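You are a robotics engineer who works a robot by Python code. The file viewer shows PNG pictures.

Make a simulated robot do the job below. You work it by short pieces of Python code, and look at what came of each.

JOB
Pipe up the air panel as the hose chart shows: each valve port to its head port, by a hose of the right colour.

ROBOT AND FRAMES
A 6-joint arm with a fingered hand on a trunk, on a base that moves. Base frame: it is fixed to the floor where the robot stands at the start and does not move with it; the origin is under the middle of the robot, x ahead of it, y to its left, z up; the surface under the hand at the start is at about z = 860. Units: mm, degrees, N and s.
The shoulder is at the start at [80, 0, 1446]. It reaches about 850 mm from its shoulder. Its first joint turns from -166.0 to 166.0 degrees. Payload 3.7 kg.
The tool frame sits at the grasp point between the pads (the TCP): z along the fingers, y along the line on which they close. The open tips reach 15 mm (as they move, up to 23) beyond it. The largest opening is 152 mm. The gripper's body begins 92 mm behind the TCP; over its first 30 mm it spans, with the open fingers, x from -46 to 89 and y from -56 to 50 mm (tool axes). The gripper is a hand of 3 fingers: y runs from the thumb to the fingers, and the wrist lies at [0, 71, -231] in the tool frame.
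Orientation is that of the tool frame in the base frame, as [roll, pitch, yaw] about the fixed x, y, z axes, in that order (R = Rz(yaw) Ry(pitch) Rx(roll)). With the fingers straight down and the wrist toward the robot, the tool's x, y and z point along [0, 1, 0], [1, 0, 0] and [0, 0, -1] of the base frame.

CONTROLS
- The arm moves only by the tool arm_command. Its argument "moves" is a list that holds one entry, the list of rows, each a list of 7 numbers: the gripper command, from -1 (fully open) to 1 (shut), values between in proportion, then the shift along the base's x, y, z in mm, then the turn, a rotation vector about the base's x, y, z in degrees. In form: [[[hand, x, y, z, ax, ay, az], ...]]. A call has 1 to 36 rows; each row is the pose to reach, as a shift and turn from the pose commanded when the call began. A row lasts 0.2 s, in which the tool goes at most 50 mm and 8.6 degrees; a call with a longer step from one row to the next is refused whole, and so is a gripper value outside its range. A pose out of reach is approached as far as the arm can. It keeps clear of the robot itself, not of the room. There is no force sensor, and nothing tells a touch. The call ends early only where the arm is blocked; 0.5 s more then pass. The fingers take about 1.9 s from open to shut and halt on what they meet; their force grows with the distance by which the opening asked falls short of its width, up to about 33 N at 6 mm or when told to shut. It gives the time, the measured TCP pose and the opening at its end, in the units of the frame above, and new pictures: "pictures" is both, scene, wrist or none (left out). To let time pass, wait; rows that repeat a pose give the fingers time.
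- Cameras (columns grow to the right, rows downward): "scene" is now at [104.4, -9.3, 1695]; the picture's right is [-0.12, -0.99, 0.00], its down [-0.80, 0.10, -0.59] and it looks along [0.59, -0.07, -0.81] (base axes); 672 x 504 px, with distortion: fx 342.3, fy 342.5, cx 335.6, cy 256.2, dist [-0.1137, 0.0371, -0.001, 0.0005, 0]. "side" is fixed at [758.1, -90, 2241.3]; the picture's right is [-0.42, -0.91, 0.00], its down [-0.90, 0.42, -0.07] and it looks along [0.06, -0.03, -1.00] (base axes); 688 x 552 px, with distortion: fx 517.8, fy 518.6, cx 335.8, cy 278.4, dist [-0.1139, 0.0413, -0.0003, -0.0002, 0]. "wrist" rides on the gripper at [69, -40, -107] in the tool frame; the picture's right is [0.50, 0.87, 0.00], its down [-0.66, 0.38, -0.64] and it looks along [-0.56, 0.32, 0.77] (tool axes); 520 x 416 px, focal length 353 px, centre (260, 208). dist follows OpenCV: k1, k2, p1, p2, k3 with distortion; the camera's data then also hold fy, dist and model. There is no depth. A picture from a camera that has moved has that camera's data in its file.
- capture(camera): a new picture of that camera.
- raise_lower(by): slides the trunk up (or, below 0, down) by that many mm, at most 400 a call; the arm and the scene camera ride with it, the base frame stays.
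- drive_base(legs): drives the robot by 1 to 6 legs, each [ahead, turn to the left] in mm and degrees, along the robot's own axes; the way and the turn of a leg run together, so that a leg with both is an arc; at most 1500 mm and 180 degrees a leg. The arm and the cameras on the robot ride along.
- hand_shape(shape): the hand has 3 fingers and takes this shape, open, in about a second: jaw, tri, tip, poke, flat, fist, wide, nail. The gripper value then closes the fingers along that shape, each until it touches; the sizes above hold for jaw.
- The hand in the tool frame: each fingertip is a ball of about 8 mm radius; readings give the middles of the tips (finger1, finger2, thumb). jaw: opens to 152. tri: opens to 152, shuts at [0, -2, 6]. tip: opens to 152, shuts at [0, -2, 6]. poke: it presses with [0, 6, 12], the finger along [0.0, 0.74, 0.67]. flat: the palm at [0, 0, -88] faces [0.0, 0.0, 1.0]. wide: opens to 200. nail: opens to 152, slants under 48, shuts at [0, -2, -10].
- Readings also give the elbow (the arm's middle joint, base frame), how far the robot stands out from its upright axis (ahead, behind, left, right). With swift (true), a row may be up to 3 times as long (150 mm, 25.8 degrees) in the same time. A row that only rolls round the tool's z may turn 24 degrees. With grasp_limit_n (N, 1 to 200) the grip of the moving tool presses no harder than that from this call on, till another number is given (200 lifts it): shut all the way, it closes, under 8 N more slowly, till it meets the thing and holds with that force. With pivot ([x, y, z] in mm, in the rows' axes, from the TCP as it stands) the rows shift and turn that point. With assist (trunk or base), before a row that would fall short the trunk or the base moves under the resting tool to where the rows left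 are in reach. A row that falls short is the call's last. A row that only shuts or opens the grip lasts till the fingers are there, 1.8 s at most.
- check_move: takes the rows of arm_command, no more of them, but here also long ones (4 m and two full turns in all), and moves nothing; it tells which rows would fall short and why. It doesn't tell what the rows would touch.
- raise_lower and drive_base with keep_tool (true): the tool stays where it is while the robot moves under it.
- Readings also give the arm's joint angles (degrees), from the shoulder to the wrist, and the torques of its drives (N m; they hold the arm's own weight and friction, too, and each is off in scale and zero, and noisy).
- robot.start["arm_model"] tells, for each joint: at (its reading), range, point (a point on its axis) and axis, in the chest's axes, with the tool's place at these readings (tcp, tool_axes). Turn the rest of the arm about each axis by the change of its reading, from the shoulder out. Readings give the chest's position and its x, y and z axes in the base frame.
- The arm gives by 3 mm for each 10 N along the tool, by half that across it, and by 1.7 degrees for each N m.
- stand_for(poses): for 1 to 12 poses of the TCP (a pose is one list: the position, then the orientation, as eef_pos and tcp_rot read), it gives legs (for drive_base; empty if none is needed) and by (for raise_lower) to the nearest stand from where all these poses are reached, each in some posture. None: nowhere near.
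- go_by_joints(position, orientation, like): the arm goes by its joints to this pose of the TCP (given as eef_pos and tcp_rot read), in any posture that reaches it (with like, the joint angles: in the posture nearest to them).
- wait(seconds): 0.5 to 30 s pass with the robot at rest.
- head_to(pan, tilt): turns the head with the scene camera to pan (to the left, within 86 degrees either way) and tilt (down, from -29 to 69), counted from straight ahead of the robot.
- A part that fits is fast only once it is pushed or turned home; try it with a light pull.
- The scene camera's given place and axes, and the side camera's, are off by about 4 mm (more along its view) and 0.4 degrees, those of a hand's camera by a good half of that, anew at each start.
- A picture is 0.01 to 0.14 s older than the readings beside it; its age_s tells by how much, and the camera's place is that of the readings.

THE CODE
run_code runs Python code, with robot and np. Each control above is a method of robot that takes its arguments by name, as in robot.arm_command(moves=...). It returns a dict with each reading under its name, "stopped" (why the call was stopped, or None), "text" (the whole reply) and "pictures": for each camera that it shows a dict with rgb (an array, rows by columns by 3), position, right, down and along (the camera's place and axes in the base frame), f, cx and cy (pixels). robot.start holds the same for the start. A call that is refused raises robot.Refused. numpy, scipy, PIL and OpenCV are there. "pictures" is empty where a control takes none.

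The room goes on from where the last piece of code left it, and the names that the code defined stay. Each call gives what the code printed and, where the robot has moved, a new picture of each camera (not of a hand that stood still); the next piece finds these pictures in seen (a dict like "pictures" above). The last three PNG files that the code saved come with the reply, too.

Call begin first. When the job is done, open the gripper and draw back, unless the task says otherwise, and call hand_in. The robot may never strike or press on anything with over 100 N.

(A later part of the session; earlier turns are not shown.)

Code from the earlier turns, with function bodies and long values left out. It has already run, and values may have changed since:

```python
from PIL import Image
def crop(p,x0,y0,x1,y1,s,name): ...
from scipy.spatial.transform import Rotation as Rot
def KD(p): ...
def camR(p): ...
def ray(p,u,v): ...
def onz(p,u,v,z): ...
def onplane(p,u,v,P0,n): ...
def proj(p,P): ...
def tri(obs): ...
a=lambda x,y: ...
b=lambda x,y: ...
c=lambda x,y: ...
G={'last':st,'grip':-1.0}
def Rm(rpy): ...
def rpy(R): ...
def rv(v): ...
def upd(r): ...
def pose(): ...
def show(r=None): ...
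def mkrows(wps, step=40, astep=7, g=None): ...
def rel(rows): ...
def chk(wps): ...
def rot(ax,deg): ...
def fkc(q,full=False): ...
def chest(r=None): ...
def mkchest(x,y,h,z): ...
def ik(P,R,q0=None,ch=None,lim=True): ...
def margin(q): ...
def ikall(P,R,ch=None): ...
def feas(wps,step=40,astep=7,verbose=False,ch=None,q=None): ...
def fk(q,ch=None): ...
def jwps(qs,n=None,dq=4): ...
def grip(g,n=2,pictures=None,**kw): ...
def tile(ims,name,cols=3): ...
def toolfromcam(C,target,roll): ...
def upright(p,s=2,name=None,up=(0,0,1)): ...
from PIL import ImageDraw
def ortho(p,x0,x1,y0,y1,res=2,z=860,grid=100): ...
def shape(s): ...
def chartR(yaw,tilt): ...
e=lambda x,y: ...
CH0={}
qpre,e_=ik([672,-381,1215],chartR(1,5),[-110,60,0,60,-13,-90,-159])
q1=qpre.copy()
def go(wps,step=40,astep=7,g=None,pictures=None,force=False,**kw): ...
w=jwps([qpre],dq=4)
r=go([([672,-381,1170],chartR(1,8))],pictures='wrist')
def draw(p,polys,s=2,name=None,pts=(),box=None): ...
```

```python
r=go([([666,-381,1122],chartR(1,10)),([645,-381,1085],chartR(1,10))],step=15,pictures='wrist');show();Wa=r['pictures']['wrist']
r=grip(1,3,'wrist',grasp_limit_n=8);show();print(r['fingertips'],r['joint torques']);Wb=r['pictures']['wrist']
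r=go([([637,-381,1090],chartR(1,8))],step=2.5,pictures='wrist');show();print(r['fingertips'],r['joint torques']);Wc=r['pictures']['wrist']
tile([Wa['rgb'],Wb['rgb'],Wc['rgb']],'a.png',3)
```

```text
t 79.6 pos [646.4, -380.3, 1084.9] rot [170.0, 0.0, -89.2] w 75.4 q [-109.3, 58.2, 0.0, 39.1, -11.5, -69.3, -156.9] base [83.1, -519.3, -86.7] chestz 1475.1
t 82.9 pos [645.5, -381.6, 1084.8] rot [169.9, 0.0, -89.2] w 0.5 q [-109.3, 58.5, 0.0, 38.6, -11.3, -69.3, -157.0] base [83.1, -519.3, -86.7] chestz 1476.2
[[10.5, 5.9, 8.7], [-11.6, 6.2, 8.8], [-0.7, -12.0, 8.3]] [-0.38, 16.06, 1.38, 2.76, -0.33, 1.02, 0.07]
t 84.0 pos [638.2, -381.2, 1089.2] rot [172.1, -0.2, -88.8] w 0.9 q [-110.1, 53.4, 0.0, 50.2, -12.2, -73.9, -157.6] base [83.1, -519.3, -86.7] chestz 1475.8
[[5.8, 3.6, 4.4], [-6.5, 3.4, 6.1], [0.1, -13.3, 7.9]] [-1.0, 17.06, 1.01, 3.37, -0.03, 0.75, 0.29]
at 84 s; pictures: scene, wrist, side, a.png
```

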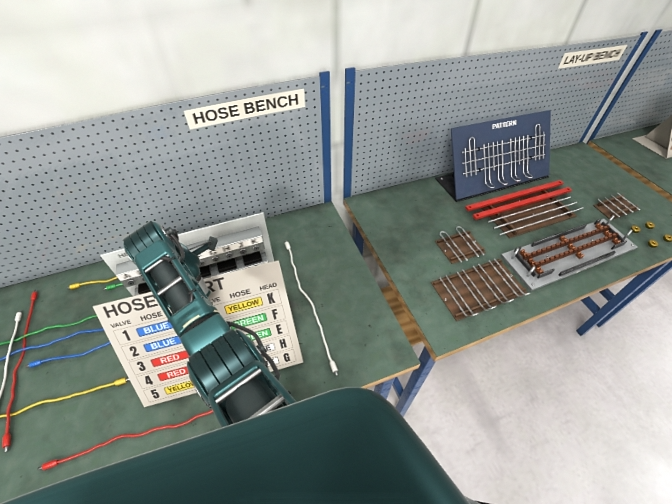

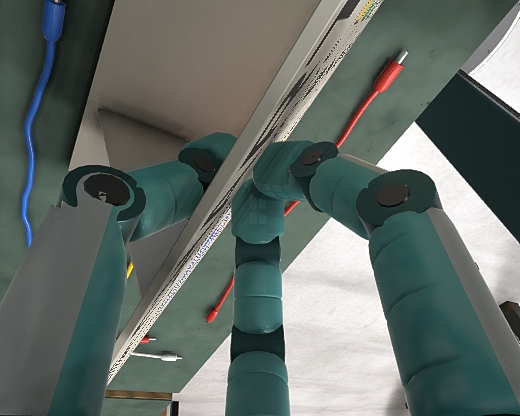

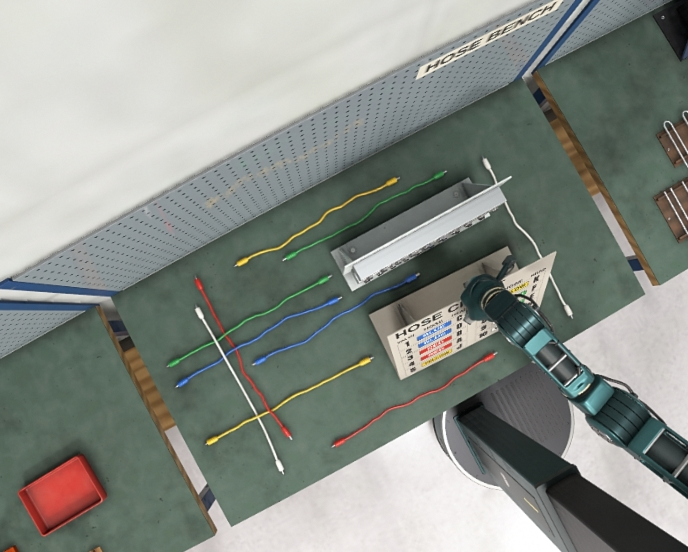

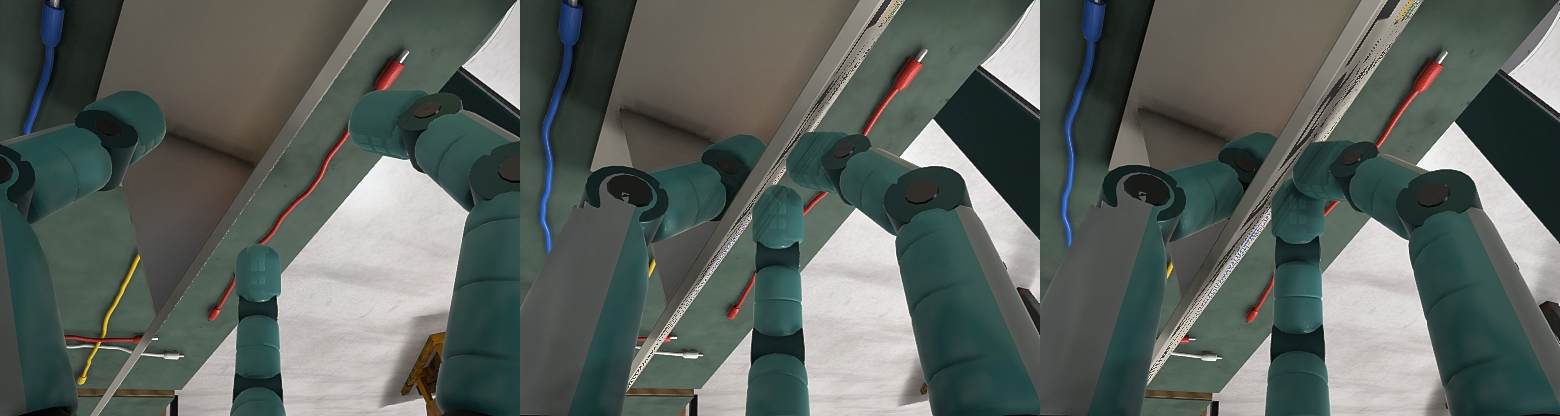

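```python
r=grip(1,3,None,grasp_limit_n=200);show();print(r['fingertips'])
arc=[]
for ang in np.linspace(3,16,5):
    v=rv([0,-ang,0])@np.array([645-522,0,1085-856.])
    arc.append(([522+v[0],-381,856+v[2]],chartR(1,10-ang*0.5)))
r=go(arc,step=8,pictures='both');show();print(r['fingertips'],r['joint torques'])
```

```text
t 84.7 pos [637.1, -379.8, 1090.6] rot [171.6, -0.2, -88.9] w 0.8 q [-110.0, 53.8, 0.0, 49.4, -12.0, -73.9, -157.6] base [83.1, -519.3, -86.7] chestz 1475.8
[[5.0, 3.3, 4.8], [-5.0, 3.2, 5.1], [0.1, -13.3, 7.9]]
t 86.9 pos [577.3, -381.5, 1108.9] rot [178.6, -0.1, -89.1] w 0.9 q [-114.0, 38.5, 0.0, 84.3, -16.2, -87.3, -158.2] base [83.1, -519.3, -86.7] chestz 1474.6
[[5.0, 3.3, 4.8], [-5.0, 3.2, 5.1], [-0.3, -10.9, 7.1]] [-1.5, 12.88, 1.07, 2.72, 0.01, 0.89, 0.24]
at 87 s; pictures: scene, wrist, side
```

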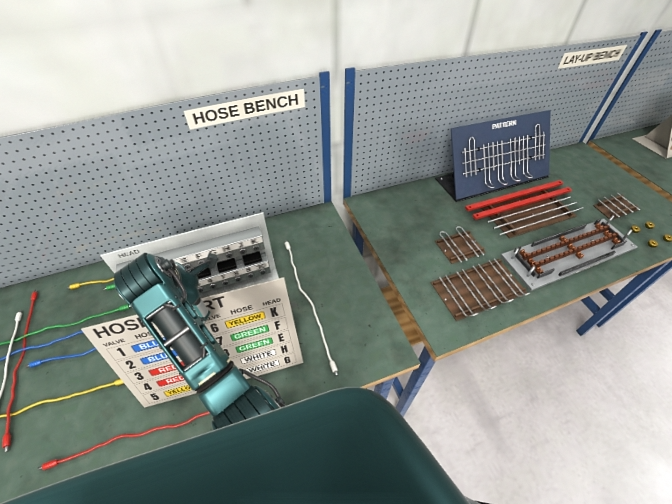

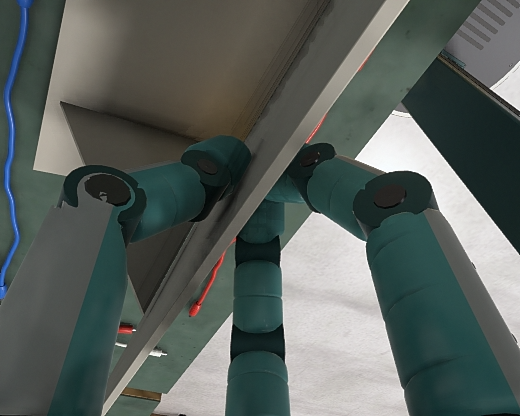

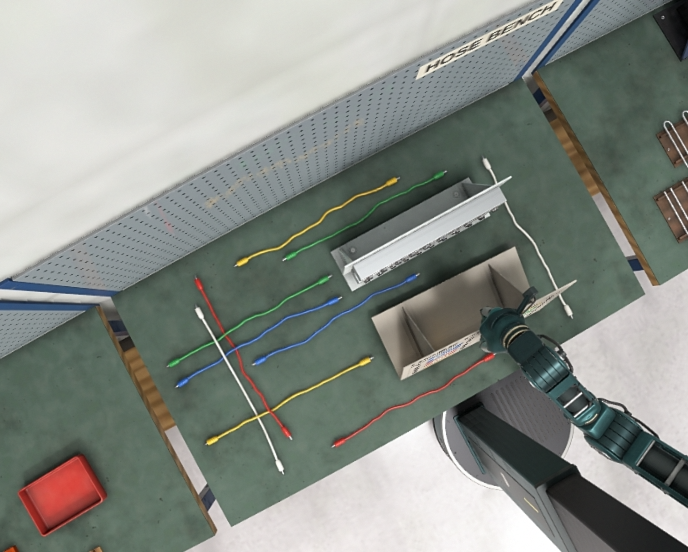

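```python
Wa=seen['wrist']
r=go([([575,-381,1136],chartR(1,2))],step=6);r=upd(robot.wait(seconds=1));show();print(r['fingertips'],r['joint torques'])
Wb=robot.capture(camera='wrist')['pictures']['wrist'];robot.wait(seconds=2);Wc=robot.capture(camera='wrist')['pictures']['wrist']
tile([Wa['rgb'],Wb['rgb'],Wc['rgb']],'a.png',3)
```

```text
t 89.3 pos [576.1, -381.1, 1135.6] rot [178.0, 0.2, -89.2] w 1.9 q [-114.0, 40.5, 0.0, 86.8, -15.8, -92.0, -159.3] base [83.1, -519.3, -86.7] chestz 1475.3
[[5.0, 3.3, 4.8], [-5.0, 3.2, 5.1], [0.0, -10.3, 6.2]] [-0.98, 15.42, 1.37, 4.34, -0.23, 1.07, 0.2]
at 91 s; pictures: scene, wrist, side, a.png
```

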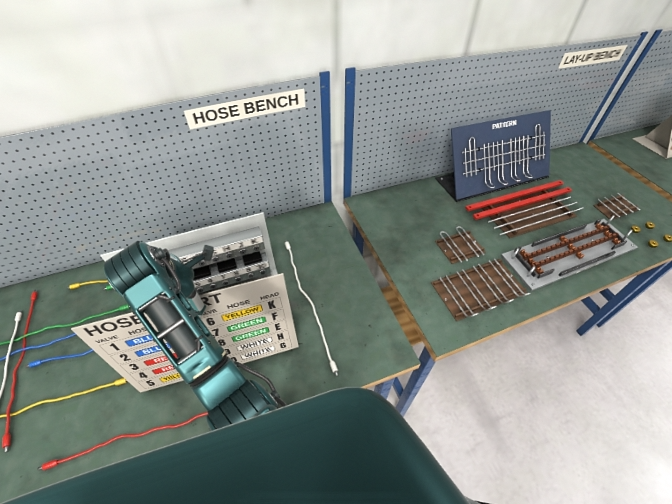

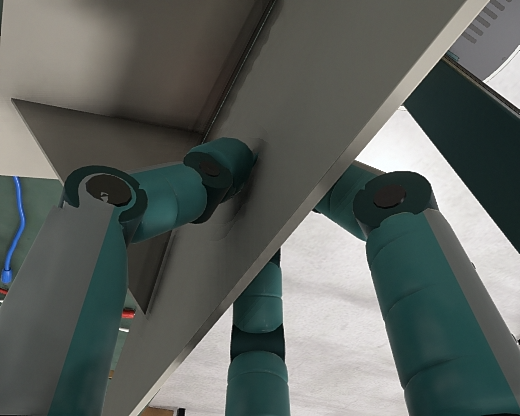

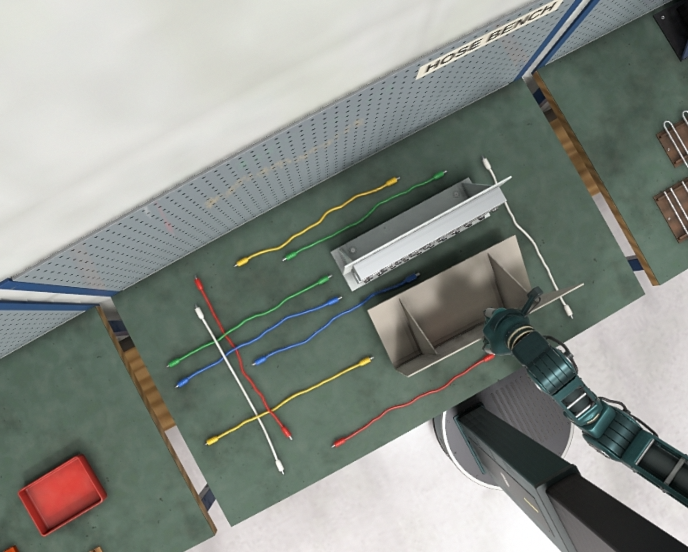

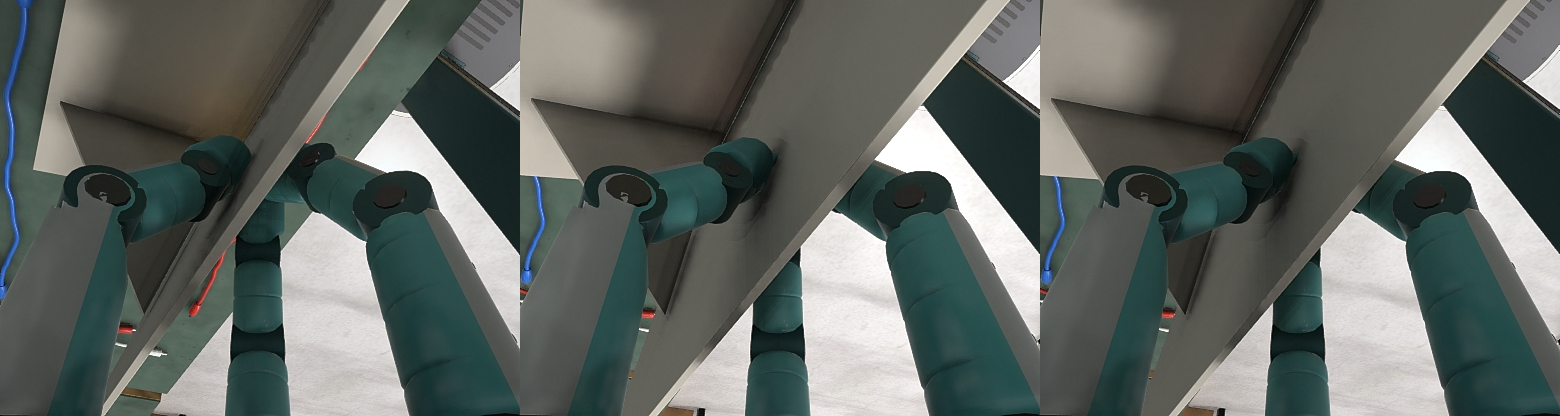

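```python
Sx,Dx=seen['scene'],seen['side']
crop(Sx,60,250,320,440,4,'a.png');crop(Dx,350,220,600,400,4,'b.png')
```

```text
at 91 s; pictures: a.png, b.png
```

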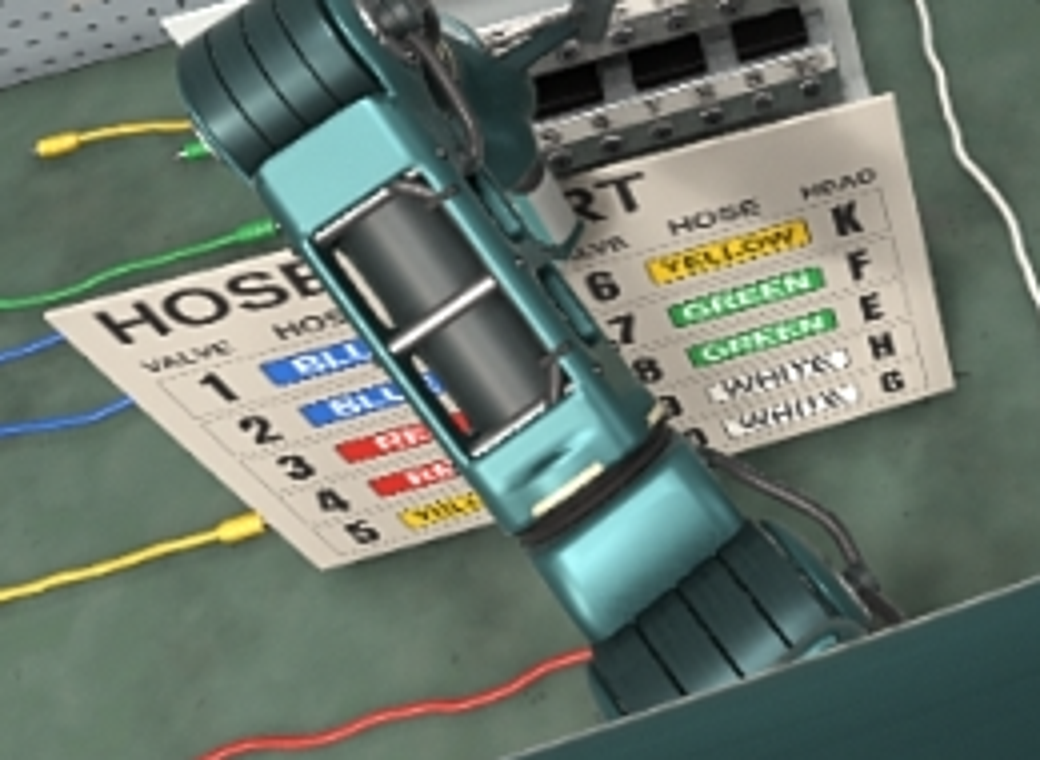

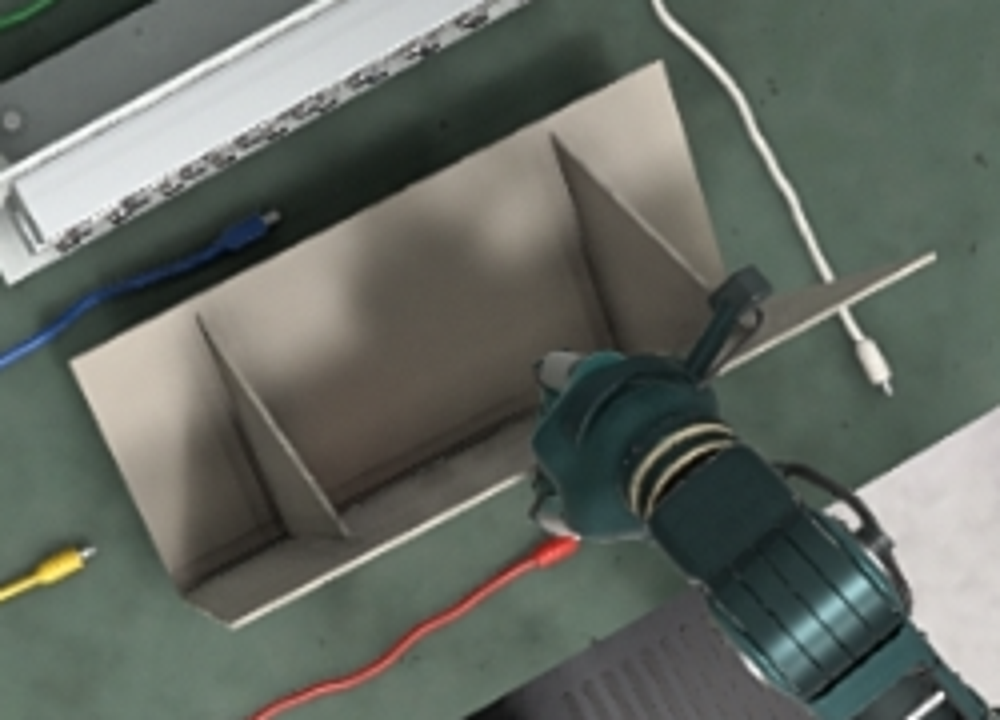

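```python
s_=lambda x,y:(Sx,60+x/4-.5,250+y/4-.5);d_=lambda x,y:(Dx,350+x/4-.5,220+y/4-.5)
for n,A,B in [('TL',(44,312),(232,627)),('TR',(893,94),(935,257)),('BL',(323,570),(178,593))]: print(n,*tri([s_(*A),d_(*B)]))
r=go([([560,-381,1160],chartR(1,2))],step=8);show()
r=upd(robot.drive_base(legs=[[250,0]]));show();print(r['stands out'])
```

```text
TL [ 578.9 -170.3 1174. ] [2.7 2.7]
TR [ 590.9 -590.5 1175.4] [1.2 1.2]
BL [ 560.8 -168.7  864.3] [0.8 0.8]
t 92.5 pos [559.7, -380.9, 1160.1] rot [177.9, 0.1, -88.6] w 1.9 q [-114.8, 40.6, 0.0, 92.6, -16.1, -97.9, -160.7] base [83.1, -519.3, -86.7] chestz 1475.3
t 94.9 pos [574.1, -632.7, 1160.0] rot [178.0, 0.2, -88.8] w 1.9 q [-114.8, 40.7, 0.0, 92.6, -16.1, -97.9, -160.7] base [96.7, -771.4, -87.0] chestz 1475.4
[268.0, 268.0, 547.0, 304.0]
at 95 s; pictures: scene, wrist, side
```

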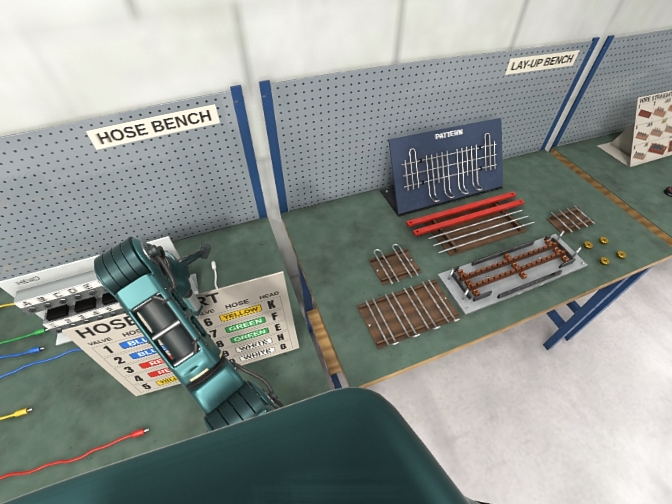

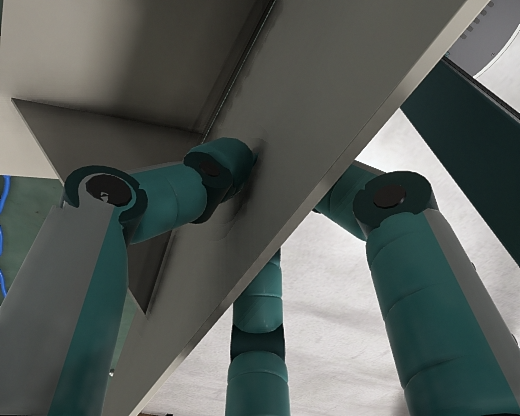

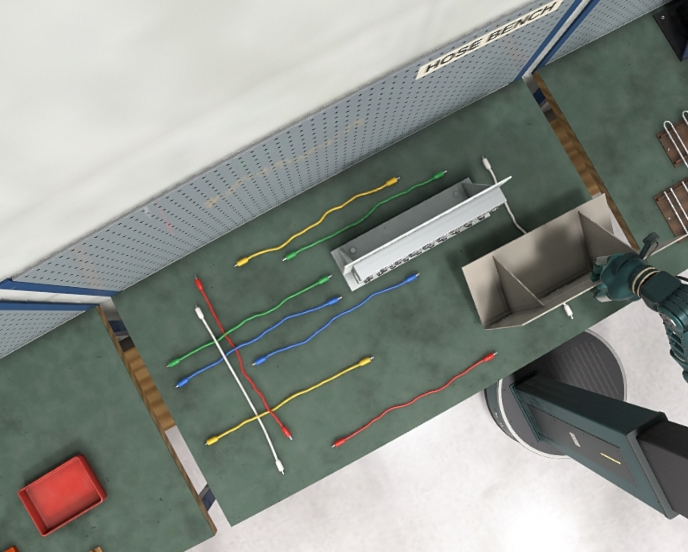

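```python
wps=[([575,-700,1160],chartR(-5,2)),([580,-777,1160],chartR(-20,2)),([620,-777,1160],chartR(-55,2)),([675,-777,1155],chartR(-86,3))]
print(feas(wps,15,3))
ang0=26.5
def chartarc(front,yaw,ang):
    v=rv([0,0,yaw])@rv([0,-ang,0])@np.array([123,0,229.])
    return np.array(front)+v
print(chartarc([674,-760,856],-86,26.5),chartarc([674,-760,856],-86,0))
w2=[(chartarc([674,-760,856],-86,a_),chartR(-86,10-a_*0.27)) for a_ in np.linspace(26.5,0,6)]
print(feas(wps+w2,15,3))
r=go(wps,step=15,astep=3);show()
```

```text
{'margin': 6.5, 'err': 0.0, 'maxjump': 6.0, 'q': array([-100.1,   64.5,    0. ,   39.4,  -38.3, -106.5,  -91.3])}
[ 674.6 -767.9 1115.8] [ 682.6 -882.7 1085. ]
{'margin': 6.5, 'err': 0.0, 'maxjump': 6.0, 'q': array([-86.8,  61.6,   0. ,  31.9, -29.9, -90.9, -95.4])}
t 102.2 pos [675.5, -776.6, 1154.5] rot [177.1, 0.1, -176.1] w 1.9 q [-100.1, 64.2, 0.0, 40.0, -38.5, -106.7, -91.4] base [96.7, -771.3, -86.9] chestz 1475.4
at 102 s; pictures: scene, wrist, side
```

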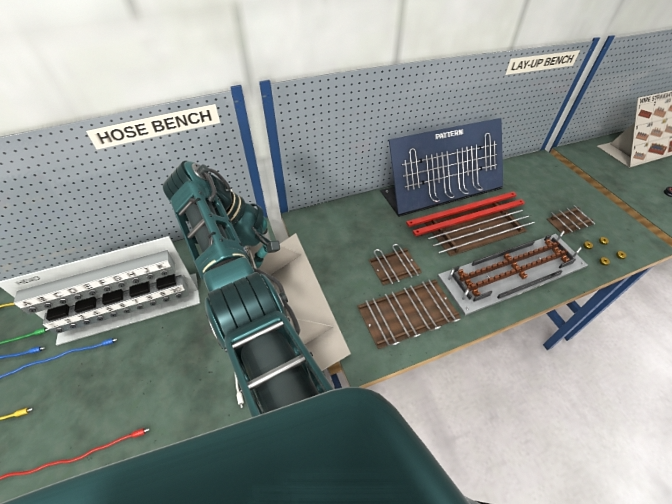

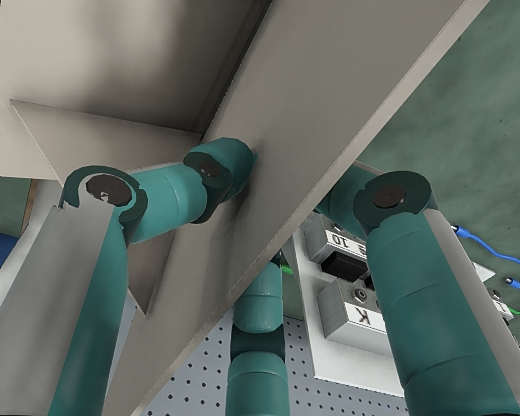

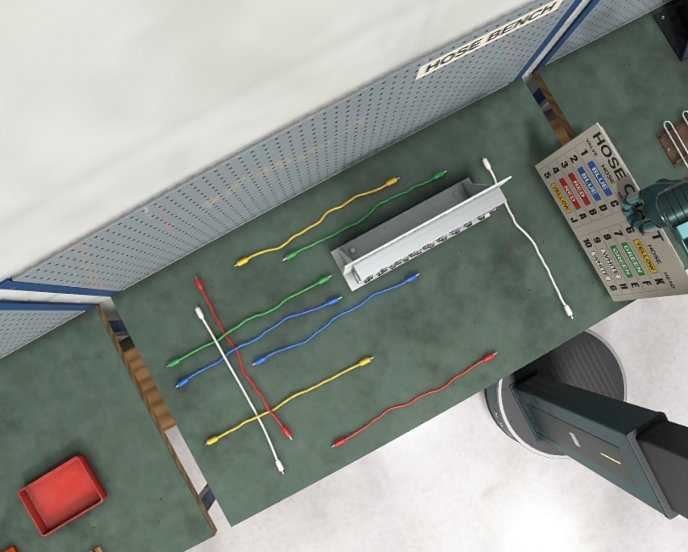

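```python
def chartarc(front,yaw,ang):
    v=rv([0,0,yaw])@rv([0,-ang,0])@np.array([128,0,234.])
    return np.array(front)+v
w2=[(chartarc([675,-763,856],-86,a_),chartR(-86,10-a_*0.27)) for a_ in np.linspace(26.5,1,7)]
r=go(w2[:1],step=6);show();print(r['joint torques'])
r=go(w2[1:],step=8);show();print(r['joint torques'],r['fingertips'])
```

```text
t 103.9 pos [674.2, -773.1, 1124.4] rot [177.0, 0.0, -175.9] w 1.9 q [-100.3, 63.8, 0.0, 34.2, -37.4, -101.9, -87.4] base [96.7, -771.3, -86.9] chestz 1475.4
[-0.47, 18.63, 1.05, 4.13, -0.72, 0.12, 0.08]
t 107.9 pos [684.1, -890.5, 1097.4] rot [169.8, 0.0, -175.9] w 1.2 q [-86.1, 63.1, 0.0, 30.9, -29.8, -91.0, -96.4] base [96.7, -771.4, -87.0] chestz 1476.1
[-2.94, 11.53, 1.47, 0.9, 0.38, 0.16, 0.19] [[5.0, 3.3, 4.8], [-5.0, 3.2, 5.1], [0.4, -10.9, 7.1]]
at 108 s; pictures: scene, wrist, side
```

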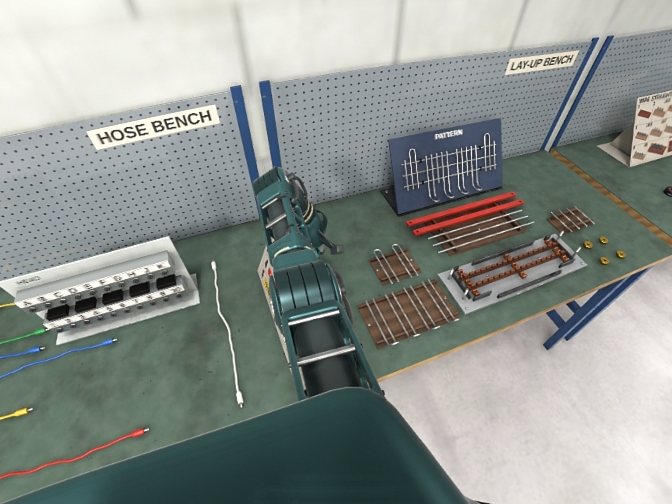

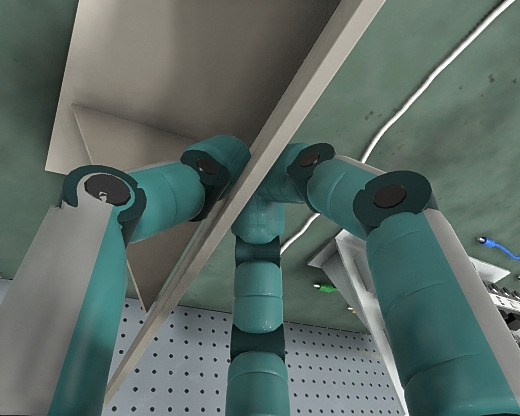

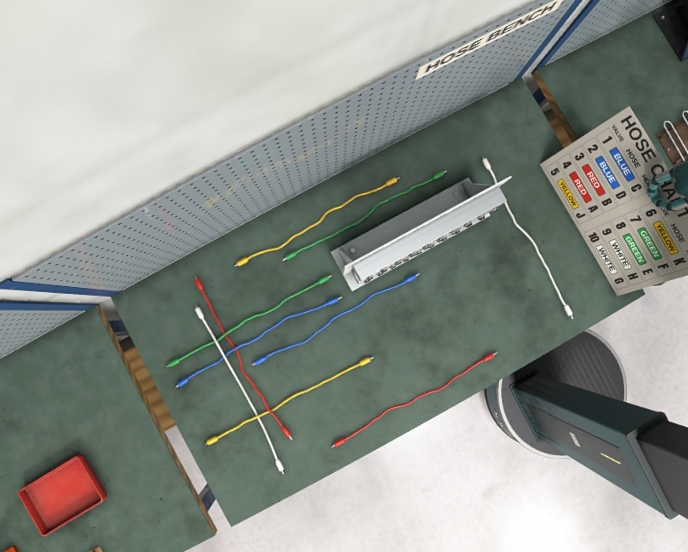

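```python
r=grip(0.8,2,'wrist');Wa=r['pictures']['wrist']
r=grip(0.3,3,'wrist');Wb=r['pictures']['wrist']
r=grip(0.0,3,'wrist');Wc=r['pictures']['wrist'];show()
tile([Wa['rgb'],Wb['rgb'],Wc['rgb']],'a.png',3)
```

```text
t 111.8 pos [685.5, -886.9, 1090.4] rot [170.5, -0.4, -175.8] w 74.8 q [-86.5, 62.8, 0.0, 30.4, -30.4, -90.6, -95.8] base [96.7, -771.3, -86.9] chestz 1475.6
at 112 s; pictures: scene, wrist, side, a.png
```

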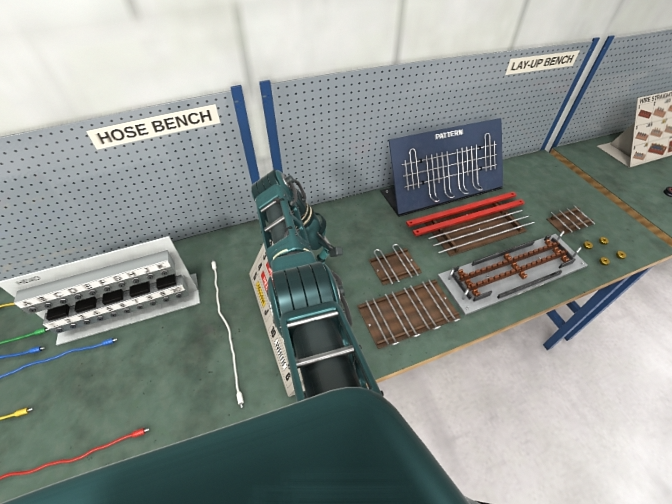

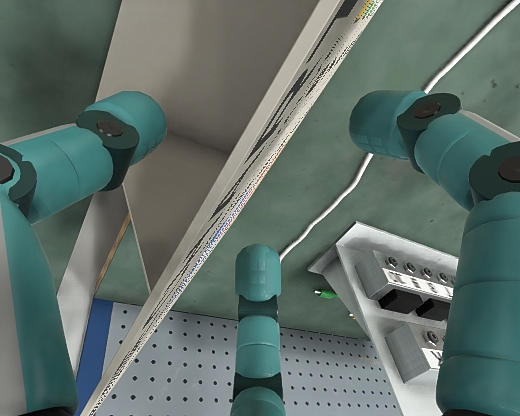

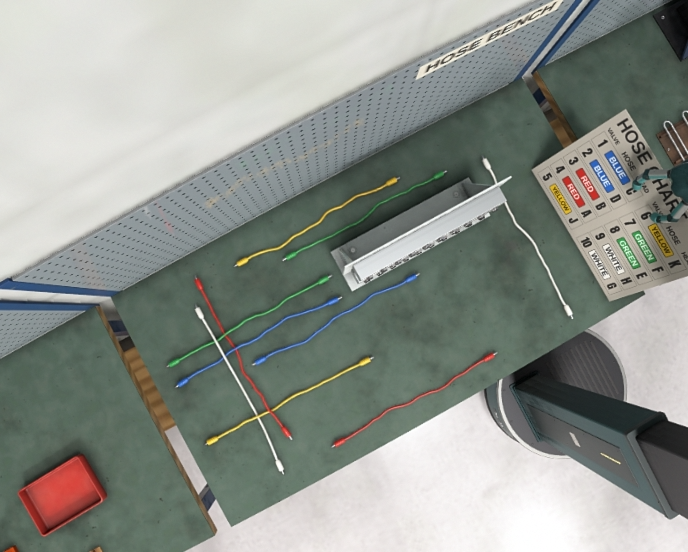

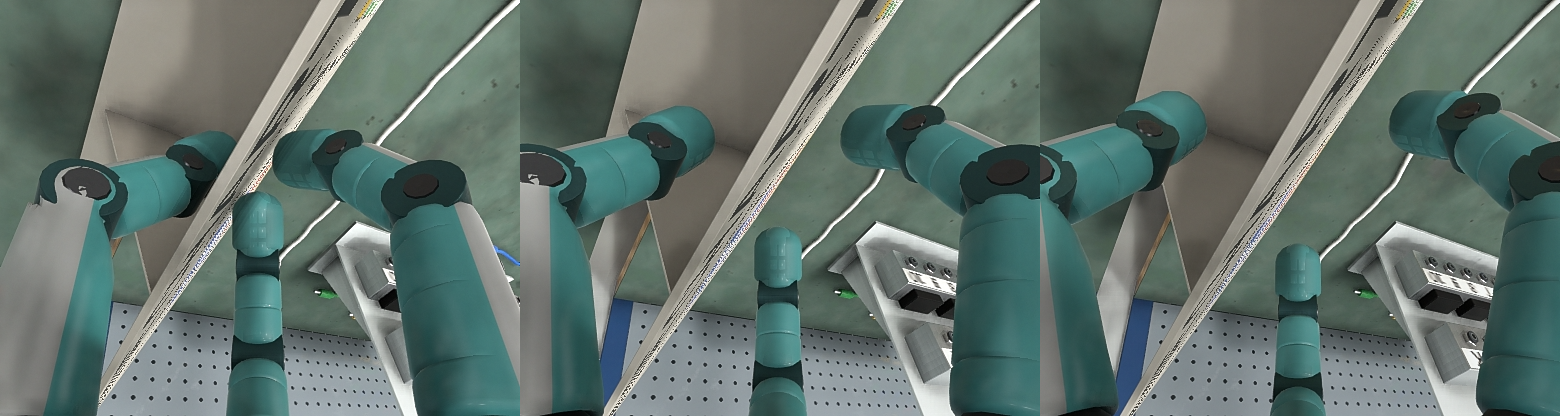

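```python
P,R=pose()
wps=[(P+[0,-18,35],None),(P+[-15,-15,75],None)]
print(feas(wps));r=go(wps,step=15);show()
q=np.array(G['last']['joint angles'])
w=jwps([[-88,62,0,55,-20,-100,-70],[-95,45,0,95,0,-95,0]],dq=6)
print(np.array([x[0] for x in w])[::2])
r=go(w,step=45,astep=8);show()
r=upd(robot.head_to(pan=86,tilt=48))
r=upd(robot.drive_base(legs=[[-480,0]]));show()
```

```text
{'margin': 8.7, 'err': 0.0, 'maxjump': 8.8, 'q': array([ -85. ,   60.4,    0. ,   51.9,  -31.8, -106.3, -107.1])}
t 113.5 pos [667.9, -901.4, 1165.8] rot [170.5, -0.3, -175.8] w 74.8 q [-85.0, 59.8, 0.0, 53.4, -31.9, -107.0, -107.5] base [96.7, -771.3, -86.9] chestz 1475.8
[[ 684.2 -891.4 1170.3]
 [ 715.  -870.9 1181.7]
 [ 743.9 -851.  1197.3]
 [ 770.5 -832.2 1216.4]
 [ 788.1 -812.7 1235.4]
 [ 799.1 -795.8 1257.6]
 [ 803.3 -781.8 1281.3]
 [ 800.9 -770.4 1304.9]
 [ 792.4 -761.6 1327.1]
 [ 778.6 -754.9 1346.7]]
t 117.7 pos [778.3, -755.1, 1347.6] rot [94.9, -0.1, 97.8] w 74.8 q [-95.0, 45.2, 0.0, 94.7, -0.1, -94.8, 0.2] base [96.7, -771.3, -86.9] chestz 1475.8
t 122.2 pos [755.1, -276.6, 1345.5] rot [94.9, -0.1, 97.9] w 74.8 q [-94.9, 45.1, 0.0, 94.7, 0.1, -94.8, 0.1] base [72.1, -293.4, -87.2] chestz 1476.3
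at 122 s; pictures: scene, wrist, side
```

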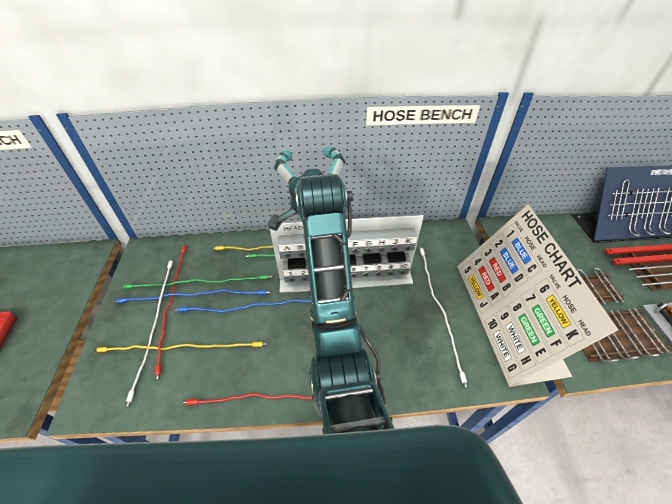

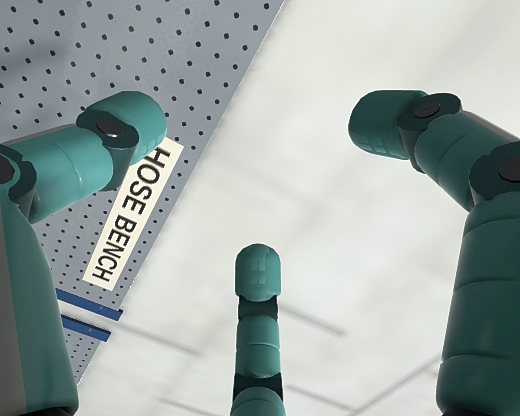

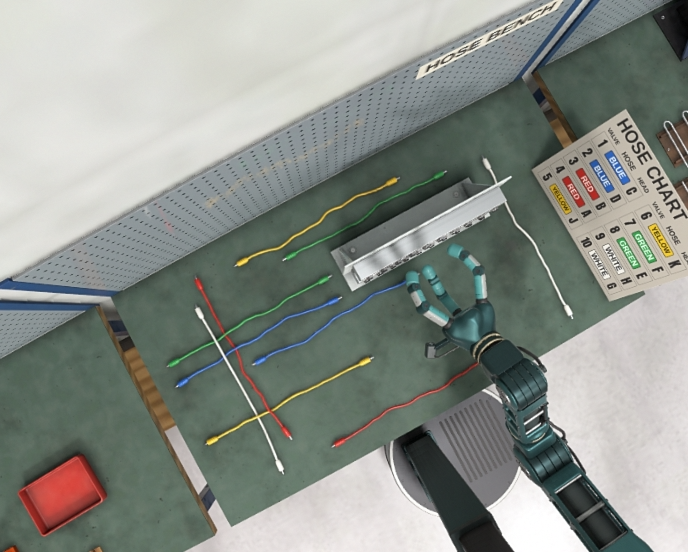

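```python
EF={'f1':np.array([np.sqrt(3)/2,.5,0]),'f2':np.array([-np.sqrt(3)/2,.5,0]),'th':np.array([0,-1.,0])}
def graspR(yaw,theta,top,roll=0):
    a_=np.array([np.cos(np.radians(yaw)),np.sin(np.radians(yaw)),0]);u=np.array([0,0,1.])
    th=np.radians(theta);z=np.cos(th)*a_-np.sin(th)*u;t=np.sin(th)*a_+np.cos(th)*u
    W=np.array([t,np.cross(z,t),z]).T;e=EF[top];zt=np.array([0,0,1.])
    T=np.array([e,np.cross(zt,e),zt]).T
    return rv(a_*roll)@W@T.T
for top in ('f1','th'):
  for cz in (1476,1350,1250):
    print(top,cz)
    for dist in (400,500,600):
        ch=mkchest(0,80,-90,cz);s=''
        for yaw in (-150,-120,-90,-60,-30,0,30,60,90,120,150):
            so=ikall([dist,0,870],graspR(yaw,45,top),ch)
            s+='%4d:%3s '%(yaw,int(max(margin(x) for x in so)) if so else '-')
        print('  ',dist,s)
```

```text
f1 1476
   400 -150:  - -120: 11  -90:  -  -60: 40  -30: 59    0: 42   30: 20   60: 13   90:  -  120:  -  150:  - 
   500 -150:  - -120:  -  -90:  -  -60: 43  -30: 64    0: 48   30: 30   60:  -   90:  -  120:  -  150:  - 
   600 -150:  - -120:  -  -90:  -  -60:  -  -30:  -    0:  -   30:  -   60:  -   90:  -  120:  -  150:  - 
f1 1350
   400 -150: 19 -120:  -  -90: 15  -60: 38  -30: 30    0: 20   30:  -   60:  -   90:  -  120:  1  150:  - 
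   500 -150:  - -120:  -  -90: 14  -60: 50  -30: 44    0: 25   30:  6   60:  0   90:  -  120:  -  150:  - 
   600 -150:  - -120:  -  -90:  -  -60: 52  -30: 52    0: 35   30: 25   60:  -   90:  -  120:  -  150:  - 
f1 1250
   400 -150:  2 -120:  1  -90: 17  -60: 22  -30: 14    0:  2   30:  -   60:  -   90:  -  120:  -  150:  - 
   500 -150:  - -120:  -  -90: 23  -60: 30  -30: 24    0:  9   30:  -   60:  -   90:  -  120:  -  150:  - 
   600 -150:  - -120:  -  -90: 16  -60: 42  -30: 33    0: 19   30:  5   60:  -   90:  -  120:  -  150:  - 
th 1476
   400 -150:  - -120:  -  -90:  -  -60: 25  -30: 47    0:  8   30: 57   60: 25   90:  -  120:  -  150:  - 
   500 -150:  - -120:  -  -90:  -  -60:  -  -30: 34    0:  -   30: 34   60:  -   90:  -  120:  -  150:  - 
   600 -150:  - -120:  -  -90:  -  -60:  -  -30:  -    0:  -   30:  -   60:  -   90:  -  120:  -  150:  - 
th 1350
   400 -150:  - -120:  -  -90:  -  -60: 22  -30: 45    0:  -   30: 45   60: 22   90:  -  120:  -  150:  - 
   500 -150:  - -120:  -  -90:  -  -60: 30  -30: 55    0:  -   30: 62   60: 30   90:  -  120:  -  150:  - 
   600 -150:  - -120:  -  -90:  -  -60:  -  -30: 55    0:  -   30: 55   60:  -   90:  -  120:  -  150:  - 
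th 1250
   400 -150:  - -120:  -  -90:  -  -60: 21  -30: 24    0:  -   30: 24   60: 21   90:  -  120:  -  150:  - 
   500 -150:  - -120:  -  -90:  3  -60: 28  -30: 41    0:  -   30: 41   60: 28   90:  3  120:  -  150:  - 
   600 -150:  - -120:  -  -90:  -  -60: 34  -30: 57    0:  -   30: 57   60: 34   90:  -  120:  -  150:  -
at 122 s; pictures: none, as the robot has not moved
```

```python
r=go(jwps([[-90,25,0,125,0,-100,0]],dq=5),g=-1);show()
r=upd(robot.drive_base(legs=[[0,-28],[-300,0],[0,28.7]]));show();print(r['stands out'])
```

```text
t 124.2 pos [641.0, -342.6, 1321.4] rot [90.0, -0.1, 92.6] w 150.3 q [-90.3, 25.3, 0.0, 125.4, -0.3, -100.7, 0.3] base [72.1, -293.4, -87.2] chestz 1475.6
STOPPED: stopped in leg 2: the robot was blocked (the scanner: something stands in the base's way); the commanded pose is now the measured one
t 131.9 pos [672.6, -342.9, 1321.6] rot [90.0, -0.1, 65.1] w 150.3 q [-90.2, 25.2, 0.0, 125.4, -0.2, -100.6, 0.3] base [194.2, -31.5, -114.8] chestz 1475.4
[268.0, 268.0, 583.0, 304.0]
at 132 s; pictures: scene, wrist, side
```

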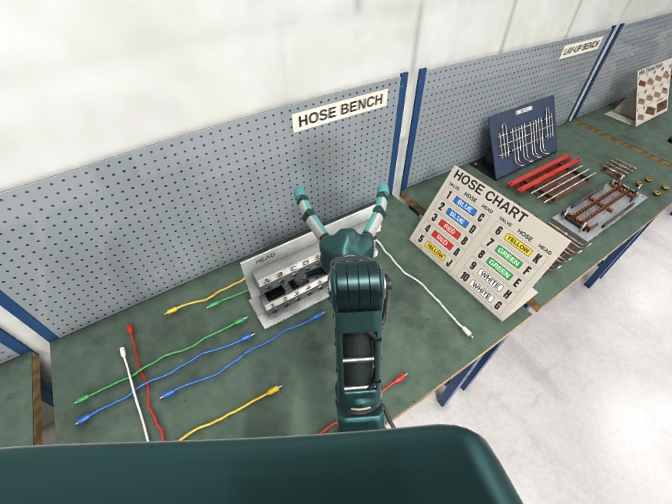

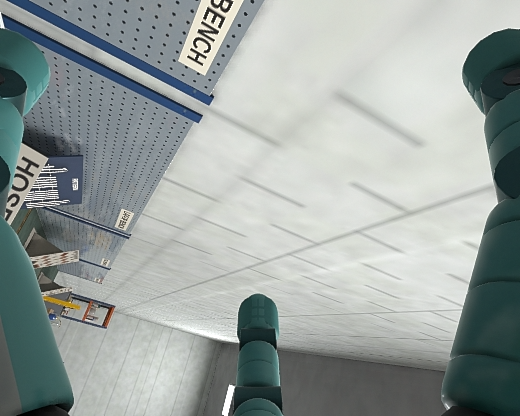

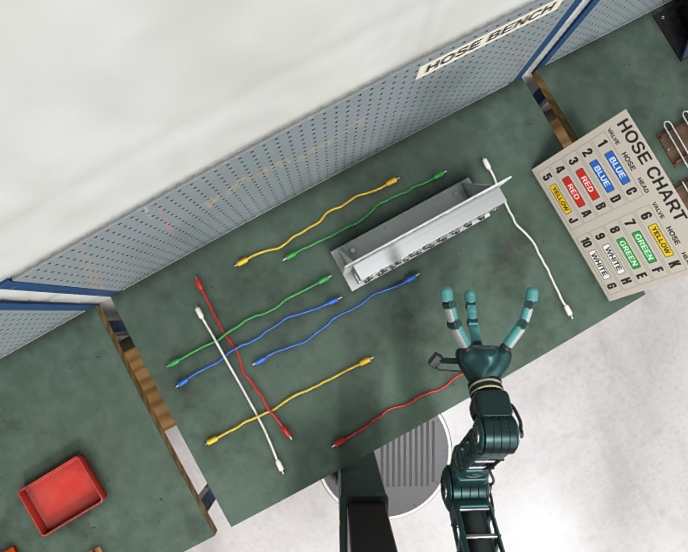

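```python
r=upd(robot.drive_base(legs=[[0,28.3]]));show()
if not r['stopped']:
    r=upd(robot.drive_base(legs=[[200,0]]));show()
```

```text
t 133.9 pos [761.9, -73.7, 1321.5] rot [90.0, -0.1, 93.7] w 150.3 q [-90.3, 25.1, 0.0, 125.5, -0.3, -100.6, 0.3] base [192.0, -29.4, -85.9] chestz 1475.4
t 136.0 pos [776.0, -275.1, 1321.8] rot [90.0, -0.3, 93.7] w 150.3 q [-90.3, 25.1, 0.0, 125.5, -0.3, -100.6, 0.3] base [204.5, -234.9, -86.1] chestz 1476.3
at 136 s; pictures: scene, wrist, side
```

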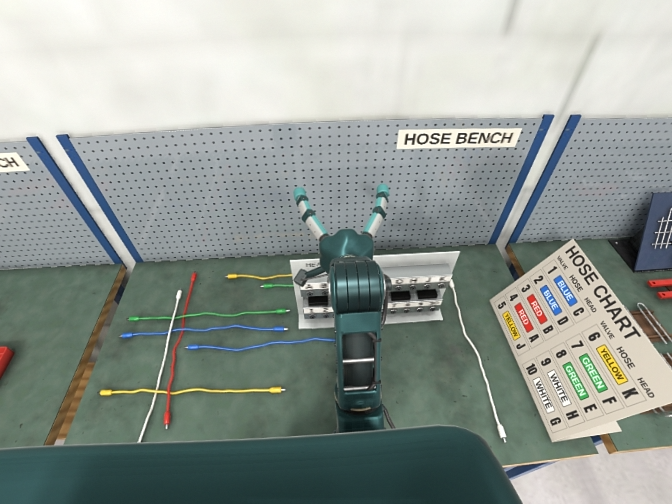

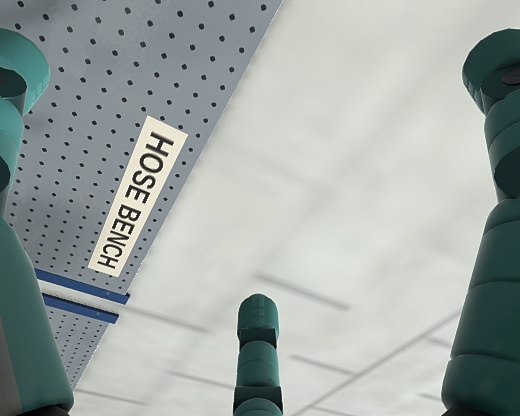

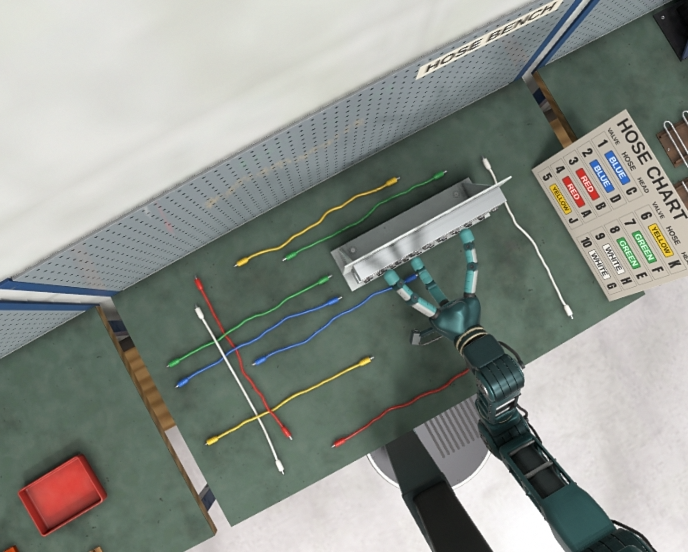

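```python
r=go(jwps([[-90,5,0,130,0,-95,30]],dq=5));show()
upd(robot.raise_lower(by=-80));show()
views=[([650,-170,1150],10,20),([670,-300,1150],0,20),([680,-420,1150],-5,20),([680,-420,1030],-5,20),([670,-300,1030],0,20),([660,-170,1030],10,20)]
views=[([690,-230,1060],25,15),([690,-340,1060],20,15),([700,-450,1060],5,15),([700,-450,980],5,25),([690,-340,980],20,25),([690,-230,980],25,25)]
for P,yw,th in views:
    print(P,[(s.round().astype(int).tolist(),round(margin(s))) for s in ikall(P,graspR(yw,th,'f1'))])
```

```text
t 137.7 pos [692.5, -327.8, 1181.7] rot [103.7, -18.6, 70.3] w 150.3 q [-89.8, 4.8, 0.0, 130.0, 0.0, -94.7, 29.7] base [204.5, -234.9, -86.1] chestz 1475.2
t 139.2 pos [693.3, -328.4, 1100.9] rot [103.8, -18.6, 70.2] w 150.3 q [-89.7, 5.1, 0.0, 130.0, 0.1, -95.0, 29.6] base [204.5, -234.9, -86.1] chestz 1395.7
[690, -230, 1060] [([-75, 6, 0, 113, 57, -94, 17], 21)]
[690, -340, 1060] [([-58, 9, 0, 108, 62, -102, 11], 13)]
[700, -450, 1060] [([-48, 12, 0, 105, 60, -98, 13], 17)]
[700, -450, 980] [([-50, 12, 0, 94, 52, -97, 10], 18)]
[690, -340, 980] [([-61, 9, 0, 98, 53, -101, 8], 14)]
[690, -230, 980] [([-77, 6, 0, 102, 51, -93, 15], 22)]
at 139 s; pictures: scene, wrist, side
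```

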